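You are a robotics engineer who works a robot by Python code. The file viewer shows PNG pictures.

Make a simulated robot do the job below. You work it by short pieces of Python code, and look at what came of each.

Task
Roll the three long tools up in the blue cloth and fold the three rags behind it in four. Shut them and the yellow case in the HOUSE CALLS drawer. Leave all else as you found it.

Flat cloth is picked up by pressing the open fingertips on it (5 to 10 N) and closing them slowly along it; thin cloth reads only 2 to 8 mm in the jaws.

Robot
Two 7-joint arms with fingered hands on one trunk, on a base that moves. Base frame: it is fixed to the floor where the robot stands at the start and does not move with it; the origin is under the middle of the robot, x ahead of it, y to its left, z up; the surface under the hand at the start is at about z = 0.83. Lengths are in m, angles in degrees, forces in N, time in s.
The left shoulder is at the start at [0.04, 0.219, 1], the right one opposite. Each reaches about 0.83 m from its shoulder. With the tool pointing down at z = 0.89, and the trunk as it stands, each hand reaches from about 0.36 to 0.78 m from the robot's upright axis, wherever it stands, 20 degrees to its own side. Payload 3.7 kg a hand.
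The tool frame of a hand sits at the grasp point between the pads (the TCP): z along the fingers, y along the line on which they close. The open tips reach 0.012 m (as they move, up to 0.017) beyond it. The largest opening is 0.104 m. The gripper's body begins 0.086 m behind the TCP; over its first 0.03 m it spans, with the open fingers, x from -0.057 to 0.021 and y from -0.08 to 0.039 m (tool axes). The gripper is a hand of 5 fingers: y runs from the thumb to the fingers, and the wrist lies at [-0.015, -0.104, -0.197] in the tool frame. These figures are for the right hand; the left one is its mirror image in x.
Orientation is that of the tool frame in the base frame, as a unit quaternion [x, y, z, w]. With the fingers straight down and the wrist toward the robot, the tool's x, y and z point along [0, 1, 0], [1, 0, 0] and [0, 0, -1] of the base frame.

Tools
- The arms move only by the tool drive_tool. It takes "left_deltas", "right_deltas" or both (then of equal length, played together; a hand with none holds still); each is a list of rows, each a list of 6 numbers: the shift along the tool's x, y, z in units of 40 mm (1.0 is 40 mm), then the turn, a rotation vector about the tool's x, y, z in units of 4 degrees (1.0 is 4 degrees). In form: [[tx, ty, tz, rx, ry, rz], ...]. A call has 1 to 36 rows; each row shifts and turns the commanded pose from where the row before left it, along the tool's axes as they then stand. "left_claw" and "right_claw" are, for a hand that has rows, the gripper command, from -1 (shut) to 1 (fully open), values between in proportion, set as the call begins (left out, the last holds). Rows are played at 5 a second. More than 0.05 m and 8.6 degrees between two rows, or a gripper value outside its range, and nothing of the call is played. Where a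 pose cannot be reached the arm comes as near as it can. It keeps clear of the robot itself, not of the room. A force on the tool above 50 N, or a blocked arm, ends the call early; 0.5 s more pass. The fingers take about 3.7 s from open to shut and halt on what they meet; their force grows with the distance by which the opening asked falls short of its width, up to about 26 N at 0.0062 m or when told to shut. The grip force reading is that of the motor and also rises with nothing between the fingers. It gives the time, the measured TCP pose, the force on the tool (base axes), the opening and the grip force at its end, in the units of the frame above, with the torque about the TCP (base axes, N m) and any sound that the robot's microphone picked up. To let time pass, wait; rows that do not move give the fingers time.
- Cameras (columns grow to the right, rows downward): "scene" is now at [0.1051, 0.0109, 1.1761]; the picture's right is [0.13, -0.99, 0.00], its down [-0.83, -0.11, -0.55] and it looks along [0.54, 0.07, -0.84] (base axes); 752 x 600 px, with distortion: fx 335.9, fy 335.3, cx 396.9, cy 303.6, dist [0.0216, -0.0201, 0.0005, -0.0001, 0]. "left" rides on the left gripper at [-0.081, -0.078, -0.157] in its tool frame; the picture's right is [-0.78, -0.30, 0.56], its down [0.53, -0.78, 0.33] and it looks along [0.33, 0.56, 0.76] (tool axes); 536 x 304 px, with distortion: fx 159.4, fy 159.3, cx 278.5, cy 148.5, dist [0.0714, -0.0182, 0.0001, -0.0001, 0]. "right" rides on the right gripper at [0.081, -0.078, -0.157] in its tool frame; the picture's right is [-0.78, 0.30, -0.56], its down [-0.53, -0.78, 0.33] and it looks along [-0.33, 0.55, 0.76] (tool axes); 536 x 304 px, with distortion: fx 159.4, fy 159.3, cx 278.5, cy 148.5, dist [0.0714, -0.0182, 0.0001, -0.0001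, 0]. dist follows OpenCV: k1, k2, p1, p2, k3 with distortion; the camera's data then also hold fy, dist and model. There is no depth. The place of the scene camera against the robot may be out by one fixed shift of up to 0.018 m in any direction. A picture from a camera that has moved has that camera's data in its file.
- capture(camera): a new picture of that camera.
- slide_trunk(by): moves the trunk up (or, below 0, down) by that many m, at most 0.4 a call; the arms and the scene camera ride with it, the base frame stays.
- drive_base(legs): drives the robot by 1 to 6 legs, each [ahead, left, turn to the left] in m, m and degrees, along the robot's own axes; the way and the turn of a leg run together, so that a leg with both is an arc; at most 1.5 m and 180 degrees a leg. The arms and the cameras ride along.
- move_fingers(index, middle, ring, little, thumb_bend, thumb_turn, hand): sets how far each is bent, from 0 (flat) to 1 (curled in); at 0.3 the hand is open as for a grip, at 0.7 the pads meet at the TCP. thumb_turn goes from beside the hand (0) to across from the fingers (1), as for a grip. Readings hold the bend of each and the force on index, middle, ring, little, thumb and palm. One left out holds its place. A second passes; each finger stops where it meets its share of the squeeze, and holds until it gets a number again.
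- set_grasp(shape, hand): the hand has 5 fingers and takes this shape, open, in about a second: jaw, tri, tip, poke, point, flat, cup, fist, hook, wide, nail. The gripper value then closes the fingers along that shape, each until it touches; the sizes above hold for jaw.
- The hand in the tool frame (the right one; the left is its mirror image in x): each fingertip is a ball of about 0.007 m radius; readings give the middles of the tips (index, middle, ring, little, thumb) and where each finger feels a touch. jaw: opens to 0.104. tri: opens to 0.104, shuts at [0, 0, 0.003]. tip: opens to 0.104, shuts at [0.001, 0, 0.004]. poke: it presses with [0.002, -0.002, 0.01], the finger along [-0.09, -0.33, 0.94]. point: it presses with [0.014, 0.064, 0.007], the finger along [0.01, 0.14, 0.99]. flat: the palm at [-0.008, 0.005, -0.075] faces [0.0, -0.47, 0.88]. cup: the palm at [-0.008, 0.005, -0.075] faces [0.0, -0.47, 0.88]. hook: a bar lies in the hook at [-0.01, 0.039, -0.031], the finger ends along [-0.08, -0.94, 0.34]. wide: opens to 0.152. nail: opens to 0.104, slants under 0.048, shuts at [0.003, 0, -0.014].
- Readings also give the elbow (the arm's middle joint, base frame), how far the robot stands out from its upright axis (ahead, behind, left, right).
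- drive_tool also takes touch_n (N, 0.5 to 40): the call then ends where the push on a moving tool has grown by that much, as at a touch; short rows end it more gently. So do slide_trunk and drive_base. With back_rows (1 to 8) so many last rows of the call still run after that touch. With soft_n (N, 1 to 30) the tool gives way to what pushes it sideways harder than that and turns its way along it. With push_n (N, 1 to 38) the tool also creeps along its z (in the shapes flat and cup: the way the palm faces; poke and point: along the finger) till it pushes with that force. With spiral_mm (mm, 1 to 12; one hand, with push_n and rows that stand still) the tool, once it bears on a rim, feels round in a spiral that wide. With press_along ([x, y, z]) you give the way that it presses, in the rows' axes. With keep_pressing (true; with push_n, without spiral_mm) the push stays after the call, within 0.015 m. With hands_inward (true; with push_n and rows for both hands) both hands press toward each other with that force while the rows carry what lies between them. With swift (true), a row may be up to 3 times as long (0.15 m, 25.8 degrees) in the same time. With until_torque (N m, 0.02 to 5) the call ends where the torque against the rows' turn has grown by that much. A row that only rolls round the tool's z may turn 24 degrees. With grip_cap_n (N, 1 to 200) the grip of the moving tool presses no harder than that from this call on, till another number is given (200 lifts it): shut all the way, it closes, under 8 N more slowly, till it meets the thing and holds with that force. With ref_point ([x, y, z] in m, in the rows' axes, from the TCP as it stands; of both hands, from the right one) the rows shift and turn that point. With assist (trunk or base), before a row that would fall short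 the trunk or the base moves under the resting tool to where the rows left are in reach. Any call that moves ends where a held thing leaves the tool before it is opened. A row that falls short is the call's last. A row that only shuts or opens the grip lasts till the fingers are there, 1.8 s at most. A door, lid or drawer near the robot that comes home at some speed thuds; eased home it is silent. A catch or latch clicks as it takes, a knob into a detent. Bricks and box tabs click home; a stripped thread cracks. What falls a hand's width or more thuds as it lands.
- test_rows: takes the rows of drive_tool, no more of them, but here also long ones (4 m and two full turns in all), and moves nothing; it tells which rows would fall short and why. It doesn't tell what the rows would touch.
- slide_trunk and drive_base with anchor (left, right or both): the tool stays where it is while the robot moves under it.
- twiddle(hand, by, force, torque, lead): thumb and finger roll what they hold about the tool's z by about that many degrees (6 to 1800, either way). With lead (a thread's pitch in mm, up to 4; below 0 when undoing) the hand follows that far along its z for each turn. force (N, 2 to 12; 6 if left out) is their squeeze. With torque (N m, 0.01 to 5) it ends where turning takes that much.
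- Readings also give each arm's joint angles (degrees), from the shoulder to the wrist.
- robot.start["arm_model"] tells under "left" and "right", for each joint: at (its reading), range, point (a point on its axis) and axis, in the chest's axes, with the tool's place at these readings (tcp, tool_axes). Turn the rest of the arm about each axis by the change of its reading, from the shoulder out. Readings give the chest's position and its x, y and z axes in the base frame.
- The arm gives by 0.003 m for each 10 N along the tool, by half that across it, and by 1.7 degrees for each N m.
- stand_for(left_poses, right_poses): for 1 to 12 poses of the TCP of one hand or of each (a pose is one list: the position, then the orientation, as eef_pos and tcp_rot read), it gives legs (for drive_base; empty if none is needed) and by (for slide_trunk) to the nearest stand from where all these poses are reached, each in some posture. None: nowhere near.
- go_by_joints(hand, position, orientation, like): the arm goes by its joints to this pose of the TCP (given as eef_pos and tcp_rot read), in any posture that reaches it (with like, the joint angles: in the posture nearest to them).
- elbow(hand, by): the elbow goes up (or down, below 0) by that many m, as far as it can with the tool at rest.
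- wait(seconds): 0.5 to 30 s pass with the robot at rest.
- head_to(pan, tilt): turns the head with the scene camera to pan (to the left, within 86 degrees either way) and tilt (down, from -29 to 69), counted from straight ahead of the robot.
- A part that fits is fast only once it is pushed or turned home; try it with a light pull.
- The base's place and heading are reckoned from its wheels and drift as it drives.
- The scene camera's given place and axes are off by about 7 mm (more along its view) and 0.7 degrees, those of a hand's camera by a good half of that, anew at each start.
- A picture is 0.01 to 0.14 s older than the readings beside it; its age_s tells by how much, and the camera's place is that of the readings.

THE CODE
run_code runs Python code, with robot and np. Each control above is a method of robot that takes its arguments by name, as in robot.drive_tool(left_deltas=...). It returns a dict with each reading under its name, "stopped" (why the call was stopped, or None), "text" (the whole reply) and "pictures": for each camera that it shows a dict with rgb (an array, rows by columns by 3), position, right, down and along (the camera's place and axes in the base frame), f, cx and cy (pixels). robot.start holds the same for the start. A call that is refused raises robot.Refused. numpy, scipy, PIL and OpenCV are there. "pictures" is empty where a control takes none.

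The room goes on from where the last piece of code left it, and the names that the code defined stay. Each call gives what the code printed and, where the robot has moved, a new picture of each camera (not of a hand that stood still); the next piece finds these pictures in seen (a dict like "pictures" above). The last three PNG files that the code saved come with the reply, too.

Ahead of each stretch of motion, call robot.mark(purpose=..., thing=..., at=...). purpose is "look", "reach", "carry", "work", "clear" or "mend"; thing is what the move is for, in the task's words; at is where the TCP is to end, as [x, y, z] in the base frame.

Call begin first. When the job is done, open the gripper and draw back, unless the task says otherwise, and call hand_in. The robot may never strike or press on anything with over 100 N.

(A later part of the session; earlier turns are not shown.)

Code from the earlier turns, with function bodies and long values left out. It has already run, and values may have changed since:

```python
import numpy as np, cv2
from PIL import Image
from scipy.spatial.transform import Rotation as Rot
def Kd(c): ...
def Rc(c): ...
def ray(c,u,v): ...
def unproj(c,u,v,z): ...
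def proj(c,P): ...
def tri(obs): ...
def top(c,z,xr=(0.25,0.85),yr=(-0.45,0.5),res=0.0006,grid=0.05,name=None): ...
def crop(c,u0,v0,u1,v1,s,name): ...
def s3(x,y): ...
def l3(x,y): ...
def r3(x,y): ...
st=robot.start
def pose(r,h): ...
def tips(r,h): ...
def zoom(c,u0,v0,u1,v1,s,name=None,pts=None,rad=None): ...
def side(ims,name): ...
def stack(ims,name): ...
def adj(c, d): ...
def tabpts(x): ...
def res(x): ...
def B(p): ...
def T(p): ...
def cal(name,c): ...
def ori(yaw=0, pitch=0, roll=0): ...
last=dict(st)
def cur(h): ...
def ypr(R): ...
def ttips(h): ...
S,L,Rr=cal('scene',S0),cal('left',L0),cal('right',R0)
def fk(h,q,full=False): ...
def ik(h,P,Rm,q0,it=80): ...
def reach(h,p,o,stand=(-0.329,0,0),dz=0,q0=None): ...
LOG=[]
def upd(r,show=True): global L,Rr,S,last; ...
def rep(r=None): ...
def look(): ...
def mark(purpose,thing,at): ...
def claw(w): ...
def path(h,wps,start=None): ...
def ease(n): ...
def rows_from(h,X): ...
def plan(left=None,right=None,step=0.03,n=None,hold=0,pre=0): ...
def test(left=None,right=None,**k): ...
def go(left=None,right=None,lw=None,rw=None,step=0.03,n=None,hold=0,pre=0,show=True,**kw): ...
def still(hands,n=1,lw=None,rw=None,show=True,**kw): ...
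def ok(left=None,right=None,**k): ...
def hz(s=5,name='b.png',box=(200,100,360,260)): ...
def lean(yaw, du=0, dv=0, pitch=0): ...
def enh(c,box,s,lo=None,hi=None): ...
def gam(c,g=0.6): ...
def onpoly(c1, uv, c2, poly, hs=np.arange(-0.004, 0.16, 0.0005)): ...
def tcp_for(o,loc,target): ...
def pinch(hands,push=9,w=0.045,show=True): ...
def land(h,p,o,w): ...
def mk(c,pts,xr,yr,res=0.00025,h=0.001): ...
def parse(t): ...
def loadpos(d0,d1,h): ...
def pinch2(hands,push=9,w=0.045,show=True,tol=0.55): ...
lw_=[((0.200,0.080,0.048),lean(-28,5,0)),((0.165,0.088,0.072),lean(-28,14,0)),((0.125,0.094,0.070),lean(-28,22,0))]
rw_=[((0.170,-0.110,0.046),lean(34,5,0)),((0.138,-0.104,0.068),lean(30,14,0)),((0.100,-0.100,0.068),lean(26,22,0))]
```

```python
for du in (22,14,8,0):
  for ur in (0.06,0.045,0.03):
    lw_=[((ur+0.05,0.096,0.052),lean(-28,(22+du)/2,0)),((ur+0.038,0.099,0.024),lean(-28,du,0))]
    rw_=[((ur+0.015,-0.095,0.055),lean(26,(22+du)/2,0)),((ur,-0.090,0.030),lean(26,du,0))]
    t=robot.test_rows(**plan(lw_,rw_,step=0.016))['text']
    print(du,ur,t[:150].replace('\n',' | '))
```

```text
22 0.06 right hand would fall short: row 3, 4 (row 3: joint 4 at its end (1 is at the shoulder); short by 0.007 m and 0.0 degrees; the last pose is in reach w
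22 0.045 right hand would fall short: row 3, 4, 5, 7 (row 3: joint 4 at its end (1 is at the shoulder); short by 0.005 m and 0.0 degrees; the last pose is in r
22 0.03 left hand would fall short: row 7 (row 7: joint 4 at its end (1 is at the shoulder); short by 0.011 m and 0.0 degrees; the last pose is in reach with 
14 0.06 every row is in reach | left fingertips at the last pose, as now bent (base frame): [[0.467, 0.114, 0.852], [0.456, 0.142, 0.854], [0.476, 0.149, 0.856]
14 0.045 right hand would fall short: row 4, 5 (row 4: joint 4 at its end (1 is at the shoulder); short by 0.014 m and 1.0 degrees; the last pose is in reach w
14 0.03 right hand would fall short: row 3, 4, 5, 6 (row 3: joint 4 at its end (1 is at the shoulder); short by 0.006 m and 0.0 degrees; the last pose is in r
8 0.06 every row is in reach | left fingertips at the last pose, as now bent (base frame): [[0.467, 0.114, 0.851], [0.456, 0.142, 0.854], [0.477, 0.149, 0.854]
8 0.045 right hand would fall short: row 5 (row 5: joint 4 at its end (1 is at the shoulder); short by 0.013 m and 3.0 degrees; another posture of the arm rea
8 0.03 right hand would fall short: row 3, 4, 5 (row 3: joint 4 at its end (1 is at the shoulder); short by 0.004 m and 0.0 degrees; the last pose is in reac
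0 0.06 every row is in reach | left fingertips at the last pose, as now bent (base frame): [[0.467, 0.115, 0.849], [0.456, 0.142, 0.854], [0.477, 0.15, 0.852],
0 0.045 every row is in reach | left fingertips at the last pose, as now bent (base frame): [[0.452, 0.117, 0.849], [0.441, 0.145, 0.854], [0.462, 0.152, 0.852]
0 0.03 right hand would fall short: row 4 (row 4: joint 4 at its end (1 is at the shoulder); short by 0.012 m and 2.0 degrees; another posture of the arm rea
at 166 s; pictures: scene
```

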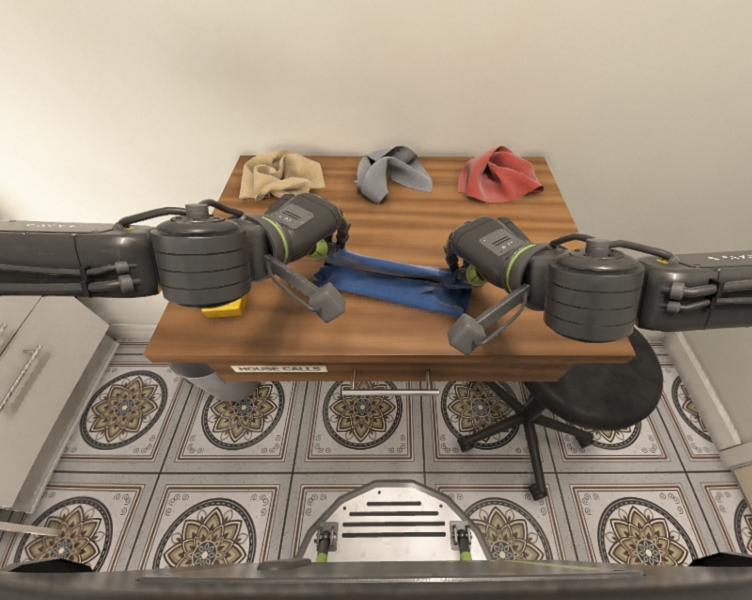

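```python
lw_=[((0.100,0.093,0.054),lean(-28,16,0)),((0.084,0.096,0.024),lean(-28,12,0))]
rw_=[((0.073,-0.096,0.052),lean(26,14,0)),((0.055,-0.093,0.031),lean(26,10,0))]
mark('work','far edge of the blue cloth',lw_[-1][0])
if ok(lw_,rw_,step=0.014):
    go(lw_,rw_,step=0.014)
look()
side([zoom(gam(L,0.7),240,0,500,240,3),zoom(gam(Rr,0.7),130,0,330,240,3)],'c.png')
zoom(gam(S,0.7),295,230,490,345,7,'z.png')
```

```text
t167.5 L [0.0845 0.0968 0.0227] [-27.5  10.6   6.1] F [-0.2 -1.3  0. ] w 0.0 g 26.4 ff [0.0, 0.0, 0.0, 0.0, 0.0, 0.0] q [  86   49 -100  137   31  -68   72]
 t167.5 R [ 0.0553 -0.0936  0.0303] [25.4  9.1 -4.5] F [0.5 1.4 0.1] w 0.0 g 26.6 ff [0.0, 0.0, 0.1, 0.1, 0.1, 0.0] q [ 85  49 -98 142  34 -74  75]
   left joints allow a turn about the tool's z of : [240.0, -90.0]
   right joints allow a turn about the tool's z of : [90.0, -240.0]
at 168 s; pictures: scene, right, left, c.png, z.png
```

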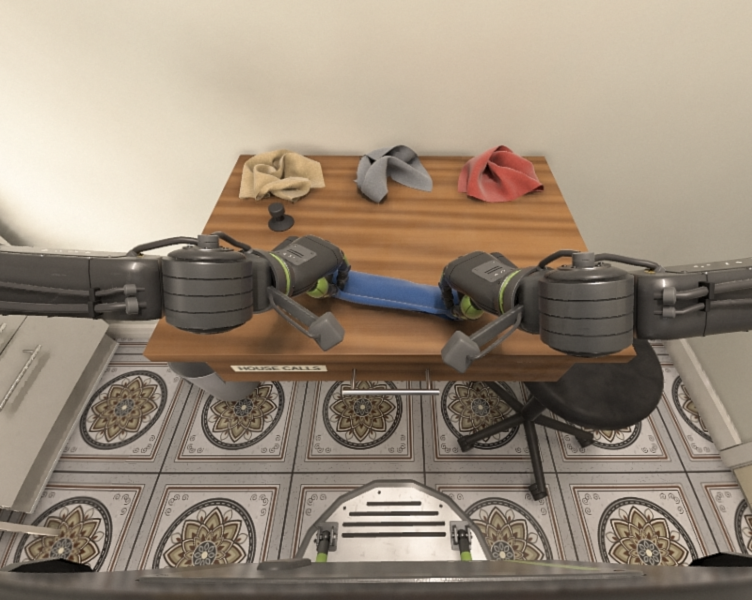

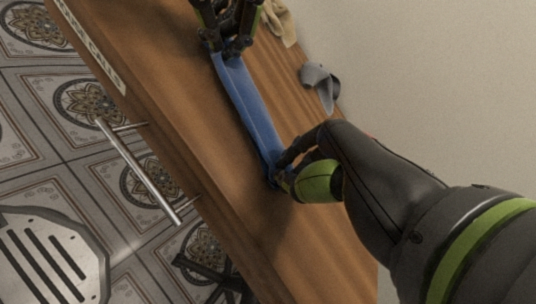

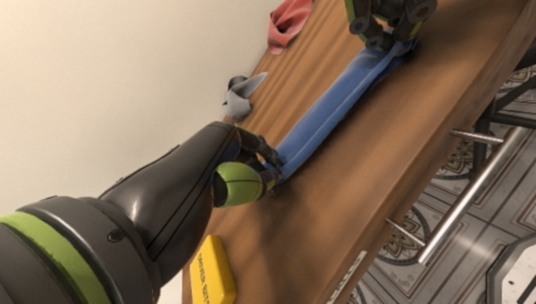

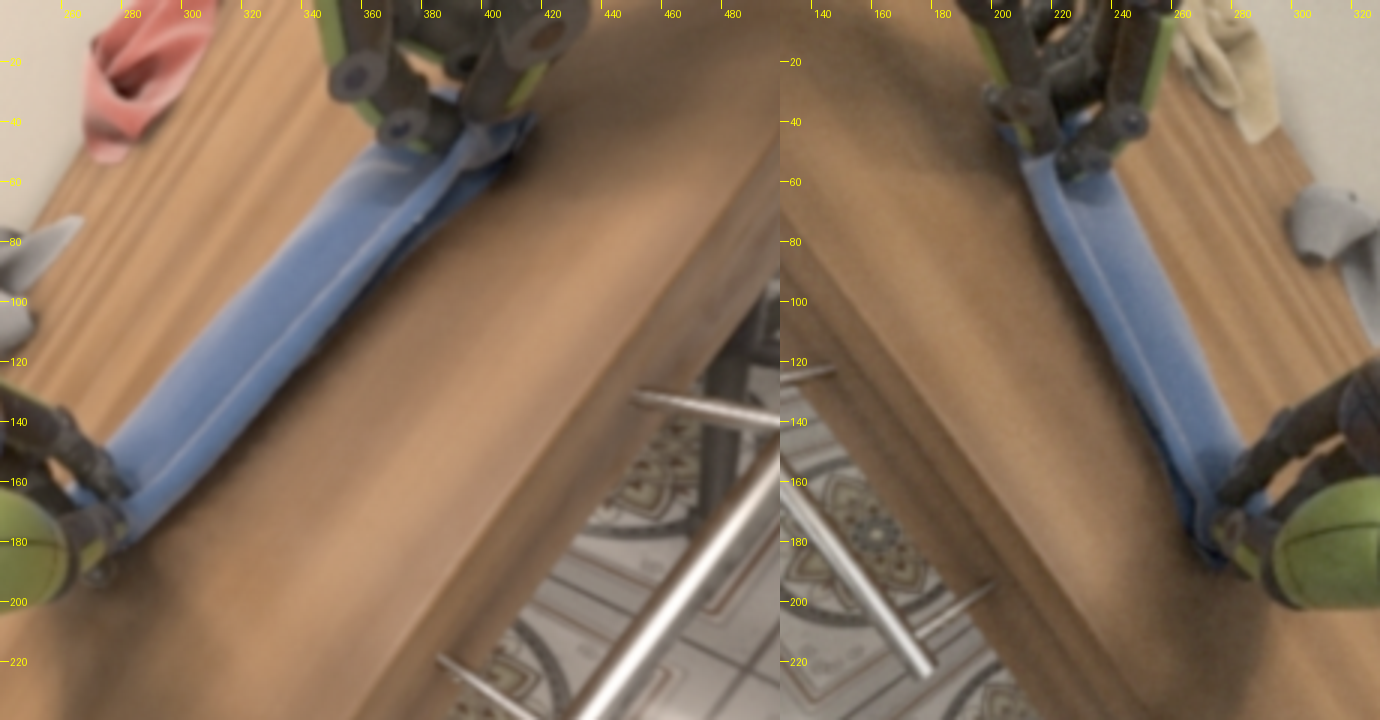

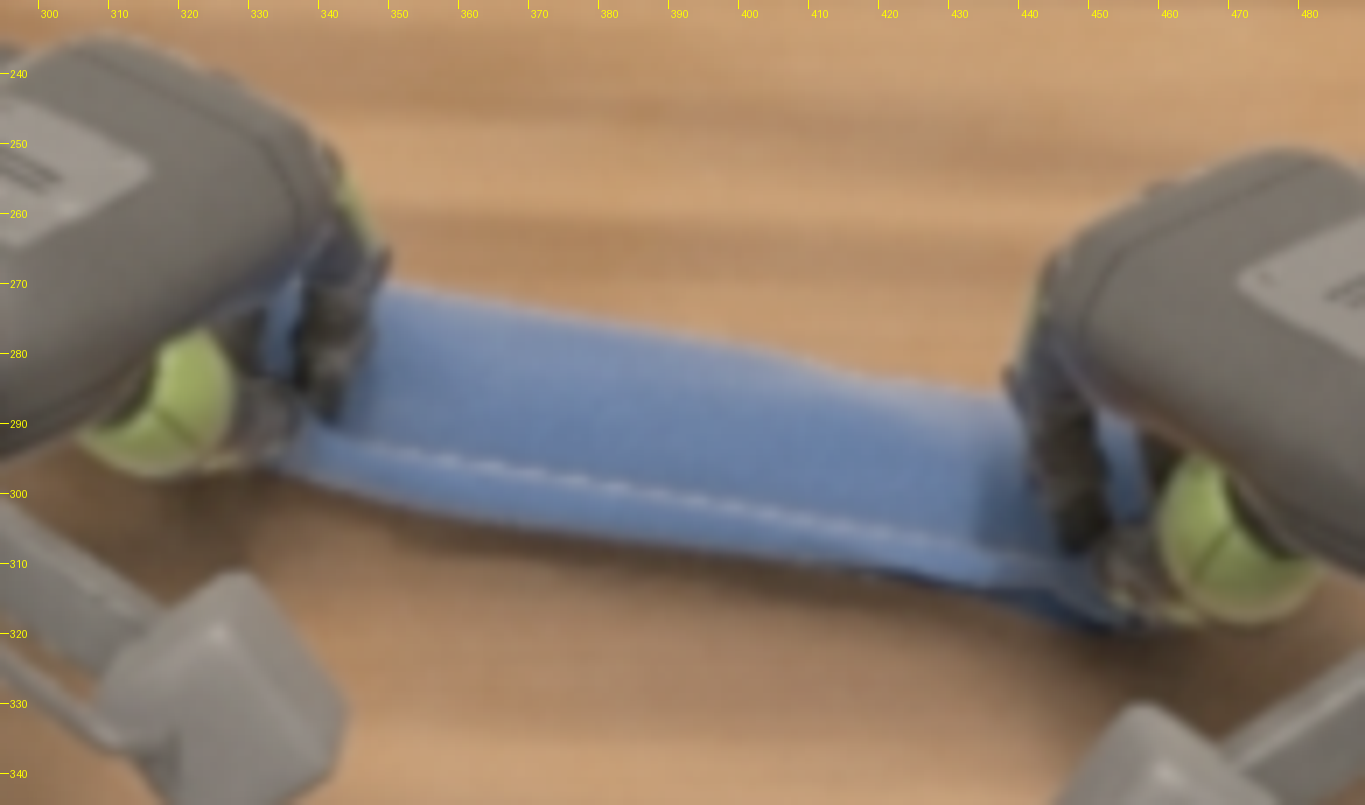

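```python
def avg(name,n=6):
    ims=[];c=None
    for i in range(n):
        r=robot.capture(camera=name); c=r['pictures'][name]; ims.append(c['rgb'].astype(float))
    c=dict(c); c['rgb']=np.clip(np.mean(ims,0),0,255).astype(np.uint8); return cal(name,c)
def con(c,box,lo=2,hi=98):
    c=dict(c); u0,v0,u1,v1=box; g=c['rgb'].astype(float); s=g[v0:v1,u0:u1]
    a,b=np.percentile(s,lo),np.percentile(s,hi); c['rgb']=np.clip((g-a)/(b-a)*255,0,255).astype(np.uint8); return c
Sa,La,Ra=avg('scene'),avg('left'),avg('right')
def chan(c,box,k=2):
    c=dict(c); u0,v0,u1,v1=box; g=c['rgb'].astype(float); m=g[...,2]>g[...,0]+8
    y=g.mean(2); s=y[v0:v1,u0:u1][m[v0:v1,u0:u1]]; a,b=np.percentile(s,8),np.percentile(s,99.5)
    y=np.clip((y-a)/(b-a),0,1)*255; o=np.repeat(y[...,None],3,2); o[~m]=g[~m]*0.6; c['rgb']=o.astype(np.uint8); return c
zoom(chan(Sa,(345,265,440,315)),325,255,465,325,10,'z.png')
side([zoom(chan(La,(290,60,390,170)),260,30,430,200,5),zoom(chan(Ra,(210,60,280,170)),190,30,310,200,5)],'c.png')
```

```text
at 170 s; pictures: z.png, c.png
```

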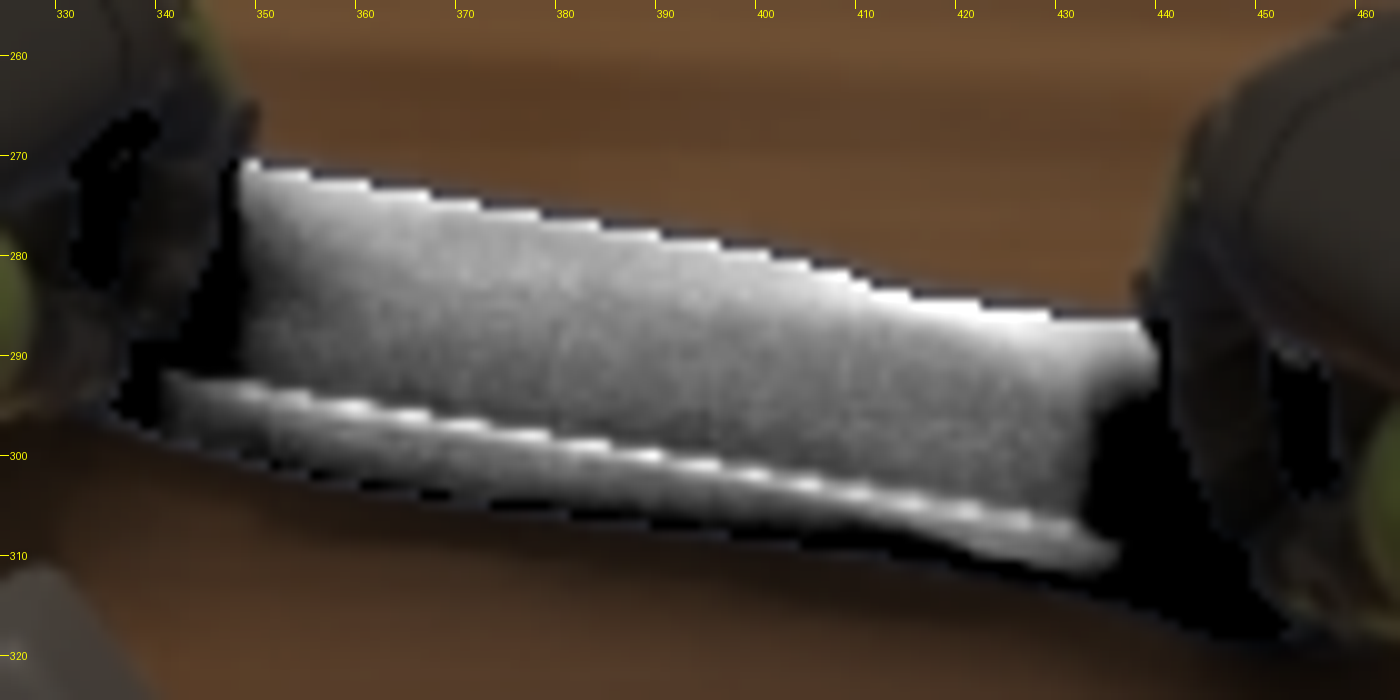

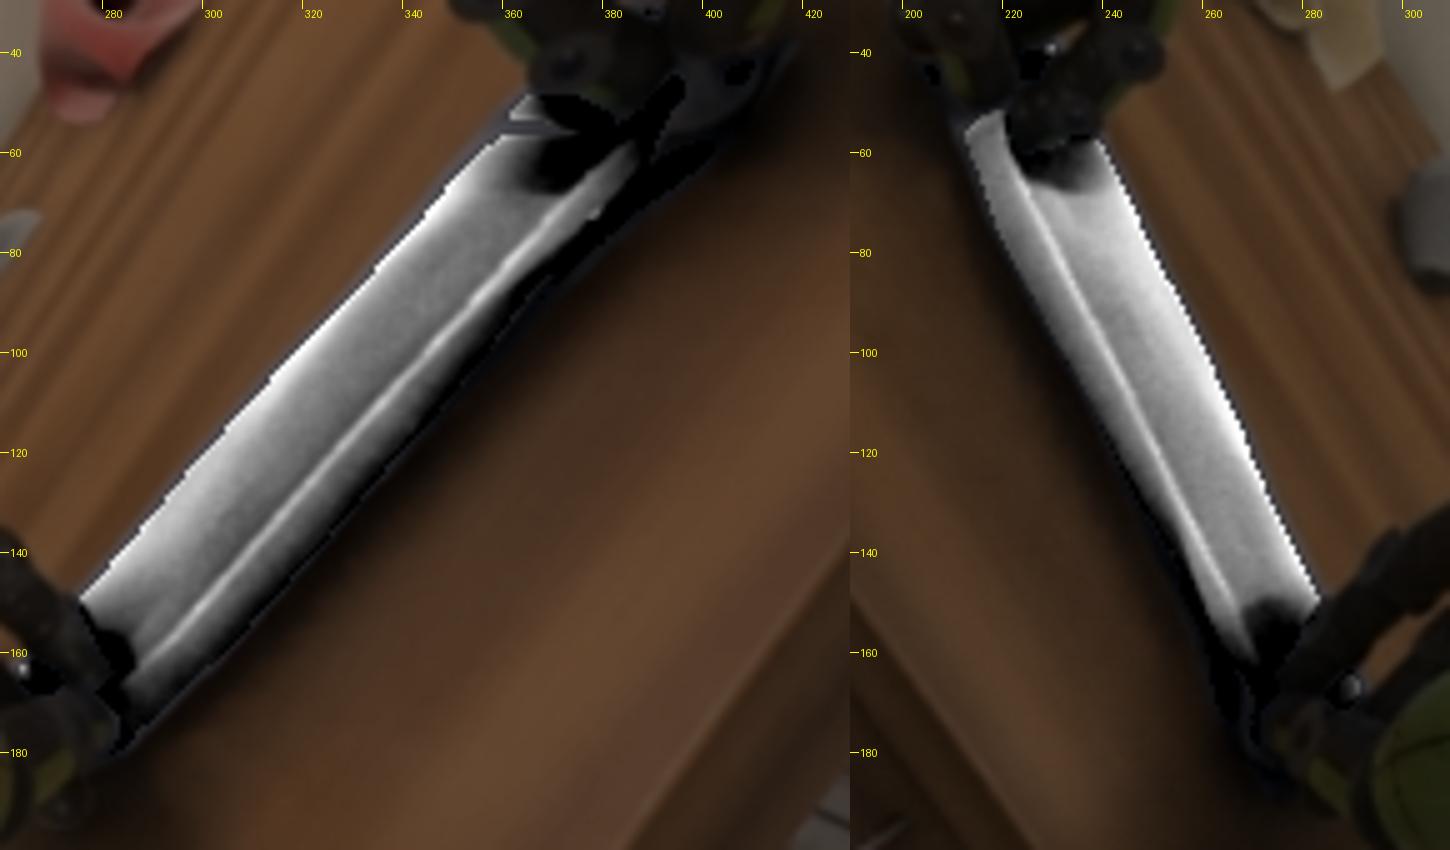

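```python
mark('work','far edge of the blue cloth',(0.055,0.097,0.023))
r=robot.drive_base(legs=[[-0.03,0,0]]); upd(r); print(last['robot x, y, heading'])
look()
side([zoom(gam(L,0.7),240,0,500,240,3),zoom(gam(Rr,0.7),130,0,330,240,3)],'c.png')
zoom(gam(S,0.7),295,220,490,335,7,'z.png')
```

```text
t171.3 L [0.0531 0.0967 0.0229] [-27.5  10.7   6.1] F [-0.2 -1.   0. ] w 0.0 g 25.5 ff [0.1, 0.1, 0.0, 0.0, 0.0, 0.1] q [  86   49 -100  137   31  -68   72]
 t171.3 R [ 0.024  -0.0936  0.0311] [25.4  9.1 -4.5] F [0.3 1.6 0. ] w 0.0 g 25.7 ff [0.0, 0.0, 0.0, 0.0, 0.0, 0.1] q [ 85  49 -98 142  34 -74  75]
[-0.0112, 0.1107, -9.4]
at 171 s; pictures: scene, right, left, c.png, z.png
```

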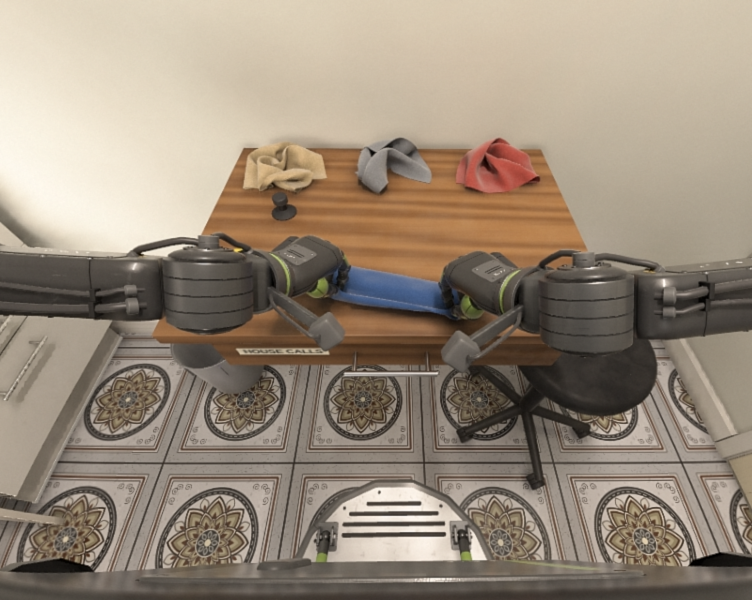

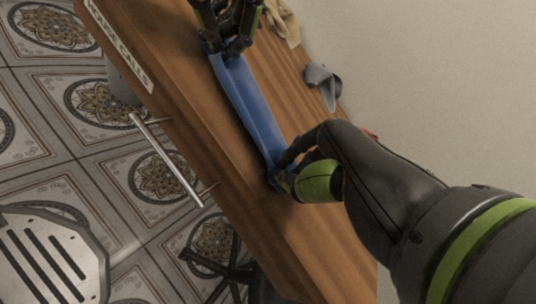

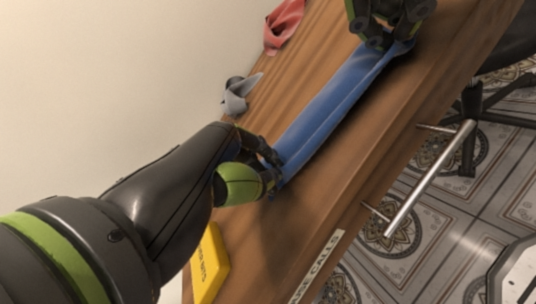

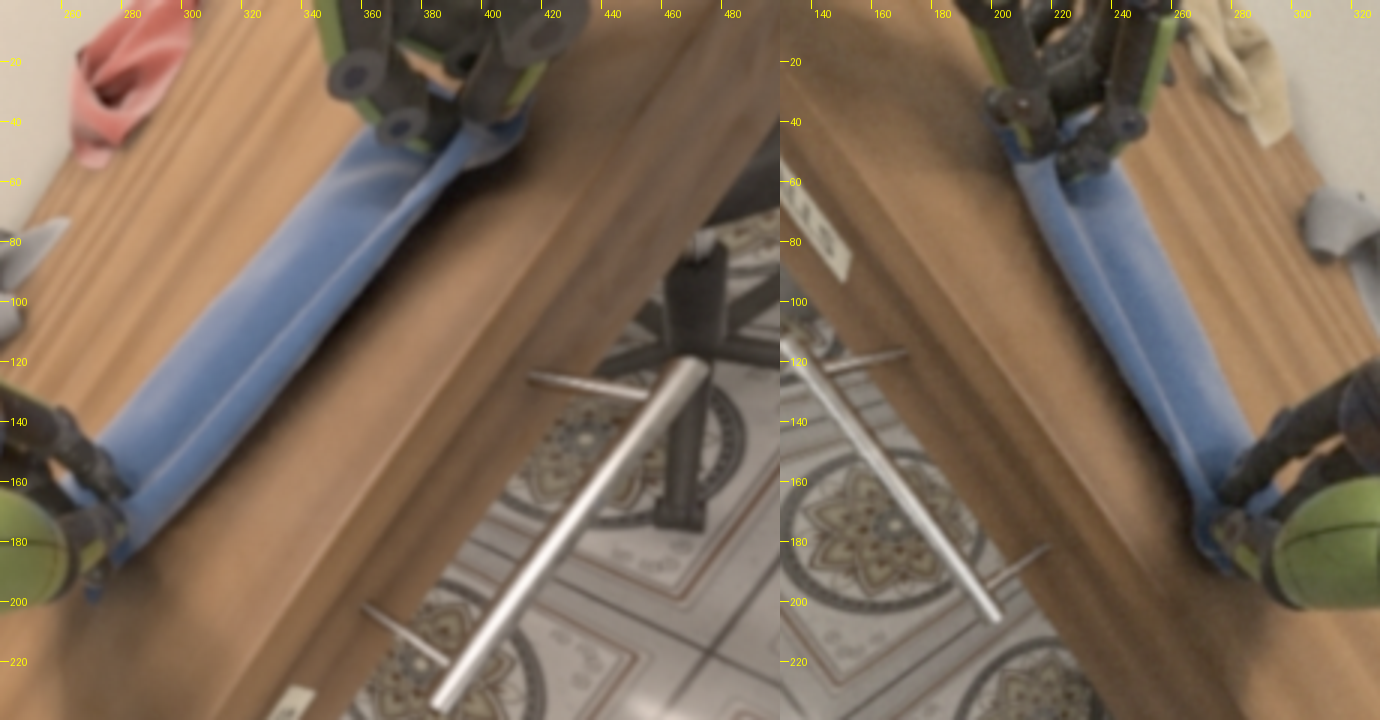

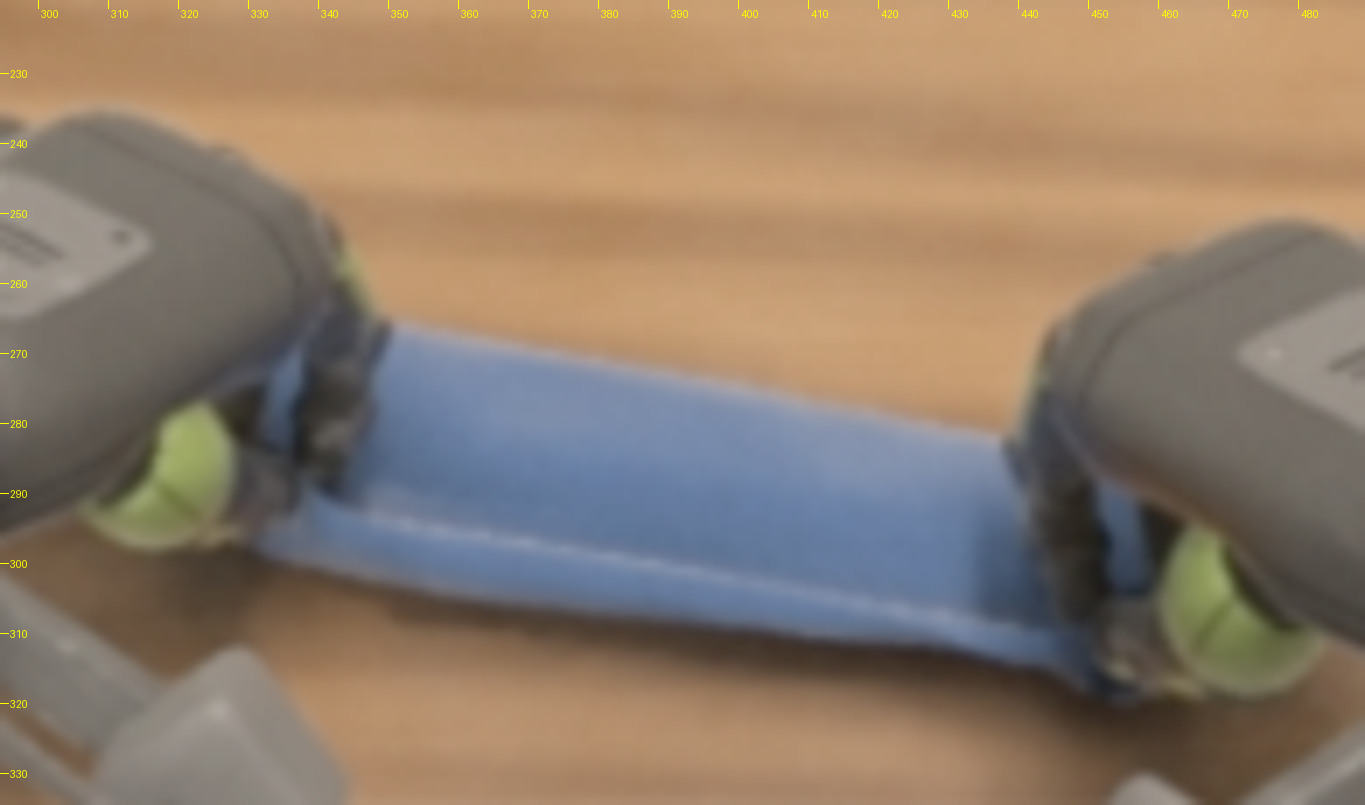

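```python
mark('clear','blue cloth',(0.07,0.16,0.10))
go([((0.049,0.099,0.018),None)],[((0.023,-0.095,0.025),None)],lw=0.018,rw=0.018,n=3,hold=1)
lw_=[((0.045,0.108,0.05),None),((0.085,0.165,0.115),(-20,4,0))]
rw_=[((0.026,-0.104,0.056),(22,4,-3)),((0.075,-0.125,0.115),(8,0,0))]
if ok(lw_,rw_,step=0.025): go(lw_,rw_,step=0.025)
look()
side([zoom(gam(L,0.7),240,60,500,300,3),zoom(gam(Rr,0.7),100,60,330,300,3)],'c.png')
zoom(gam(S,0.7),295,230,490,335,7,'z.png')
top(S,0.015,(-0.02,0.18),(-0.17,0.17),0.00025,0.02,'t.png')
```

```text
t172.5 L [0.0497 0.0985 0.0176] [-27.4  10.6   6.1] F [ 0.4 -0.  -0.2] w 0.0162 g 0.1 ff [0.0, 0.0, 0.0, 0.0, 0.0, 0.0] q [  85   50 -101  138   30  -69   72]
 t172.5 R [ 0.0239 -0.095   0.0241] [25.4  9.  -4.6] F [0.  0.  0.2] w 0.0165 g 0.0 ff [0.1, 0.0, 0.1, 0.0, 0.0, 0.0] q [ 84  49 -98 142  32 -74  75]
   left joints allow a turn about the tool's z of : [240.0, -90.0]
   right joints allow a turn about the tool's z of : [90.0, -240.0]
 t174.8 L [0.0856 0.1659 0.1155] [-20.2   4.1  -0.1] F [-0.1  0.2 -0.4] w 0.0162 g 0.1 ff [0.1, 0.0, 0.0, 0.0, 0.0, 0.0] q [101  60 -92 129  67 -66  55]
 t174.8 R [ 0.0745 -0.1246  0.1155] [ 8.4 -0.1  0.1] F [0.1 0.  0. ] w 0.0167 g 0.0 ff [0.0, 0.0, 0.0, 0.1, 0.1, 0.1] q [ 99  48 -87 128  65 -82  73]
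   left joints allow a turn about the tool's z of : [210.0, -120.0]
   right joints allow a turn about the tool's z of : [130.0, -220.0]
at 175 s; pictures: scene, right, left, c.png, z.png, t.png
```

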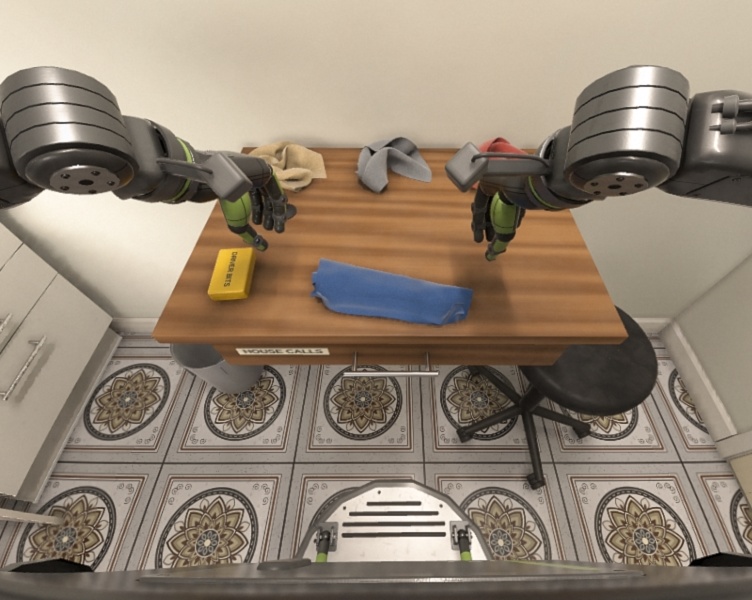

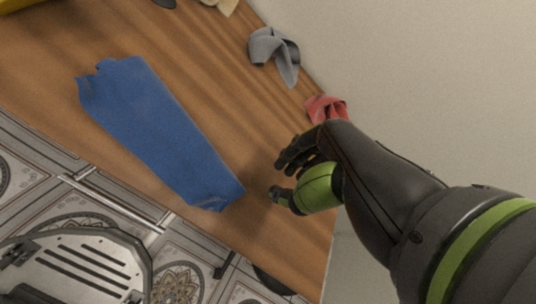

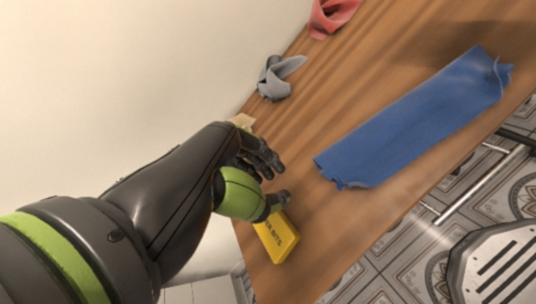

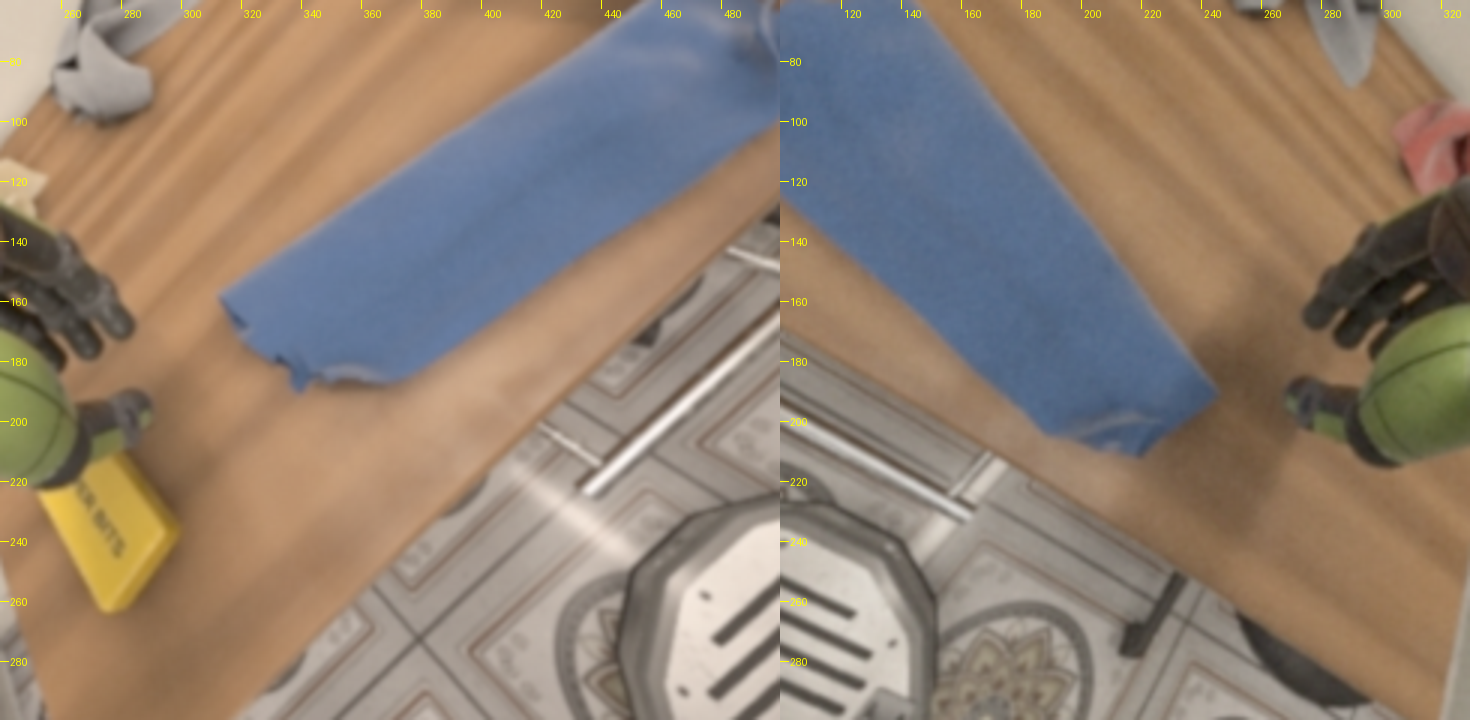

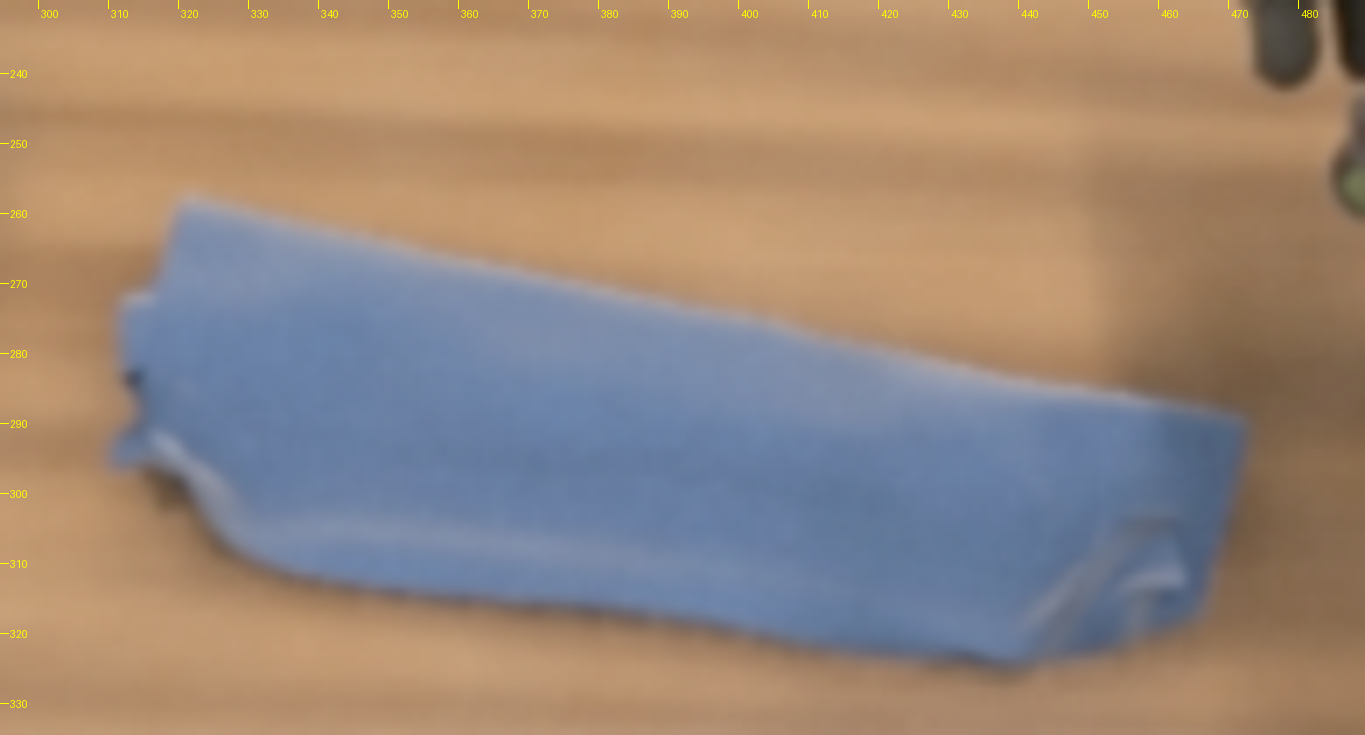

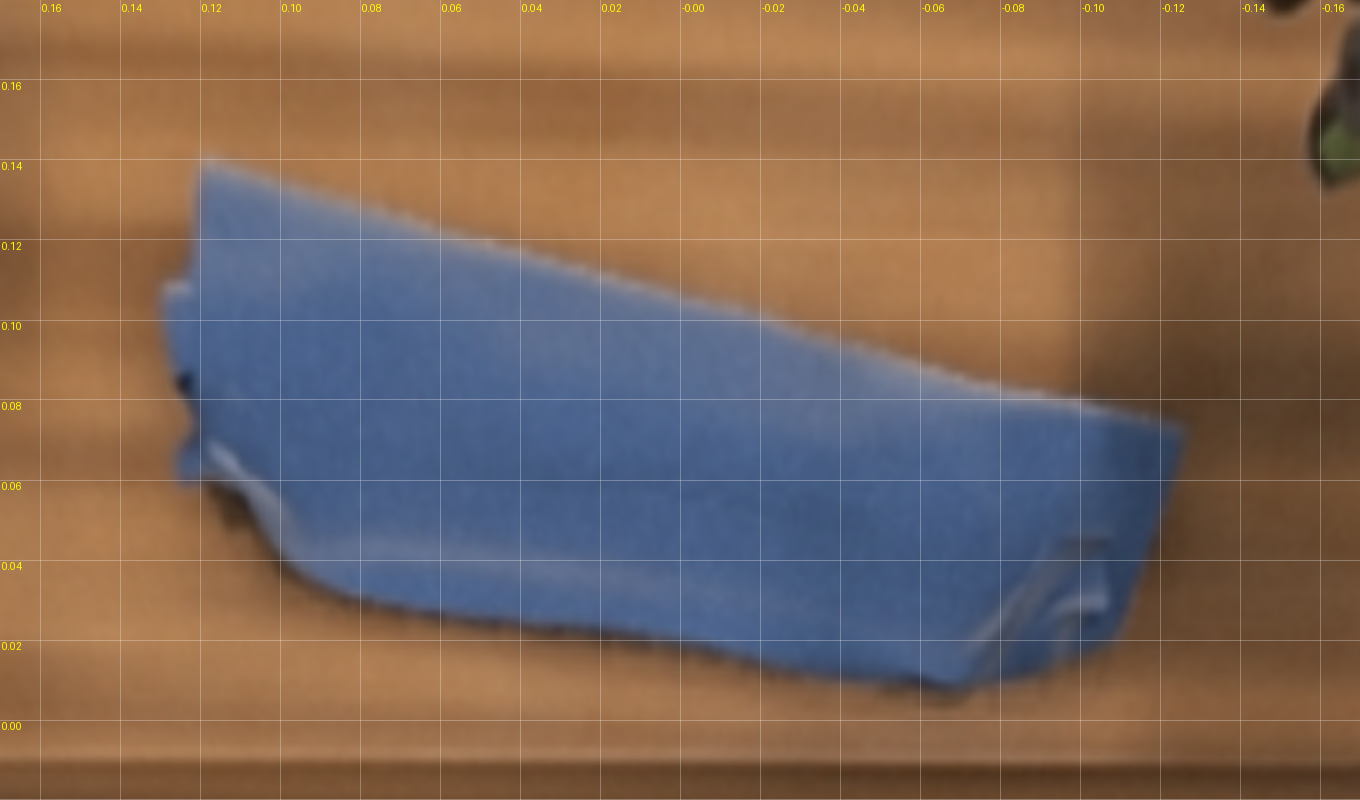

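```python
S_g,L_g,R_g=S,L,Rr
side([zoom(gam(L,0.7),400,110,536,250,5),zoom(gam(Rr,0.7),30,150,200,260,5)],'c.png')
zoom(gam(S,0.7),320,330,460,390,9,'z.png')
print(st['arm_model']['left'])
```

```text
{'at': [83.6, 57.7, -57.99, 129.47, 69.54, -98.92, 63.82], 'range': [[-66.0, 170.0], [-23.0, 147.0], [-147.0, 147.0], [2.0, 144.0], [-164.0, 164.0], [-115.0, 115.0], [-172.0, 172.0]], 'point': [[0.039, 0.1505, 0.0006], [0.039, 0.2191, 0.0006], [0.0896, 0.2995, -0.005], [0.2229, 0.4781, -0.0091], [0.265, 0.4023, 0.0315], [0.3163, 0.2257, 0.1078], [0.3491, 0.2257, 0.0636]], 'axis': [[0.0, -1.0, -0.0001], [0.1106, -0.0001, 0.9939], [-0.5311, -0.8453, 0.059], [0.3516, -0.2832, -0.8923], [-0.2575, 0.8871, -0.383], [-0.7203, -0.4405, -0.5358], [-0.5963, -0.0013, 0.8027]], 'slides': [False, False, False, False, False, False, False], 'tcp': [0.4194, 0.211, -0.0902], 'tool_axes': [[-0.0001, 1.0, 0.0015], [1.0, 0.0001, -0.0068], [-0.0068, 0.0015, -1.0]]}
at 175 s; pictures: c.png, z.png
```

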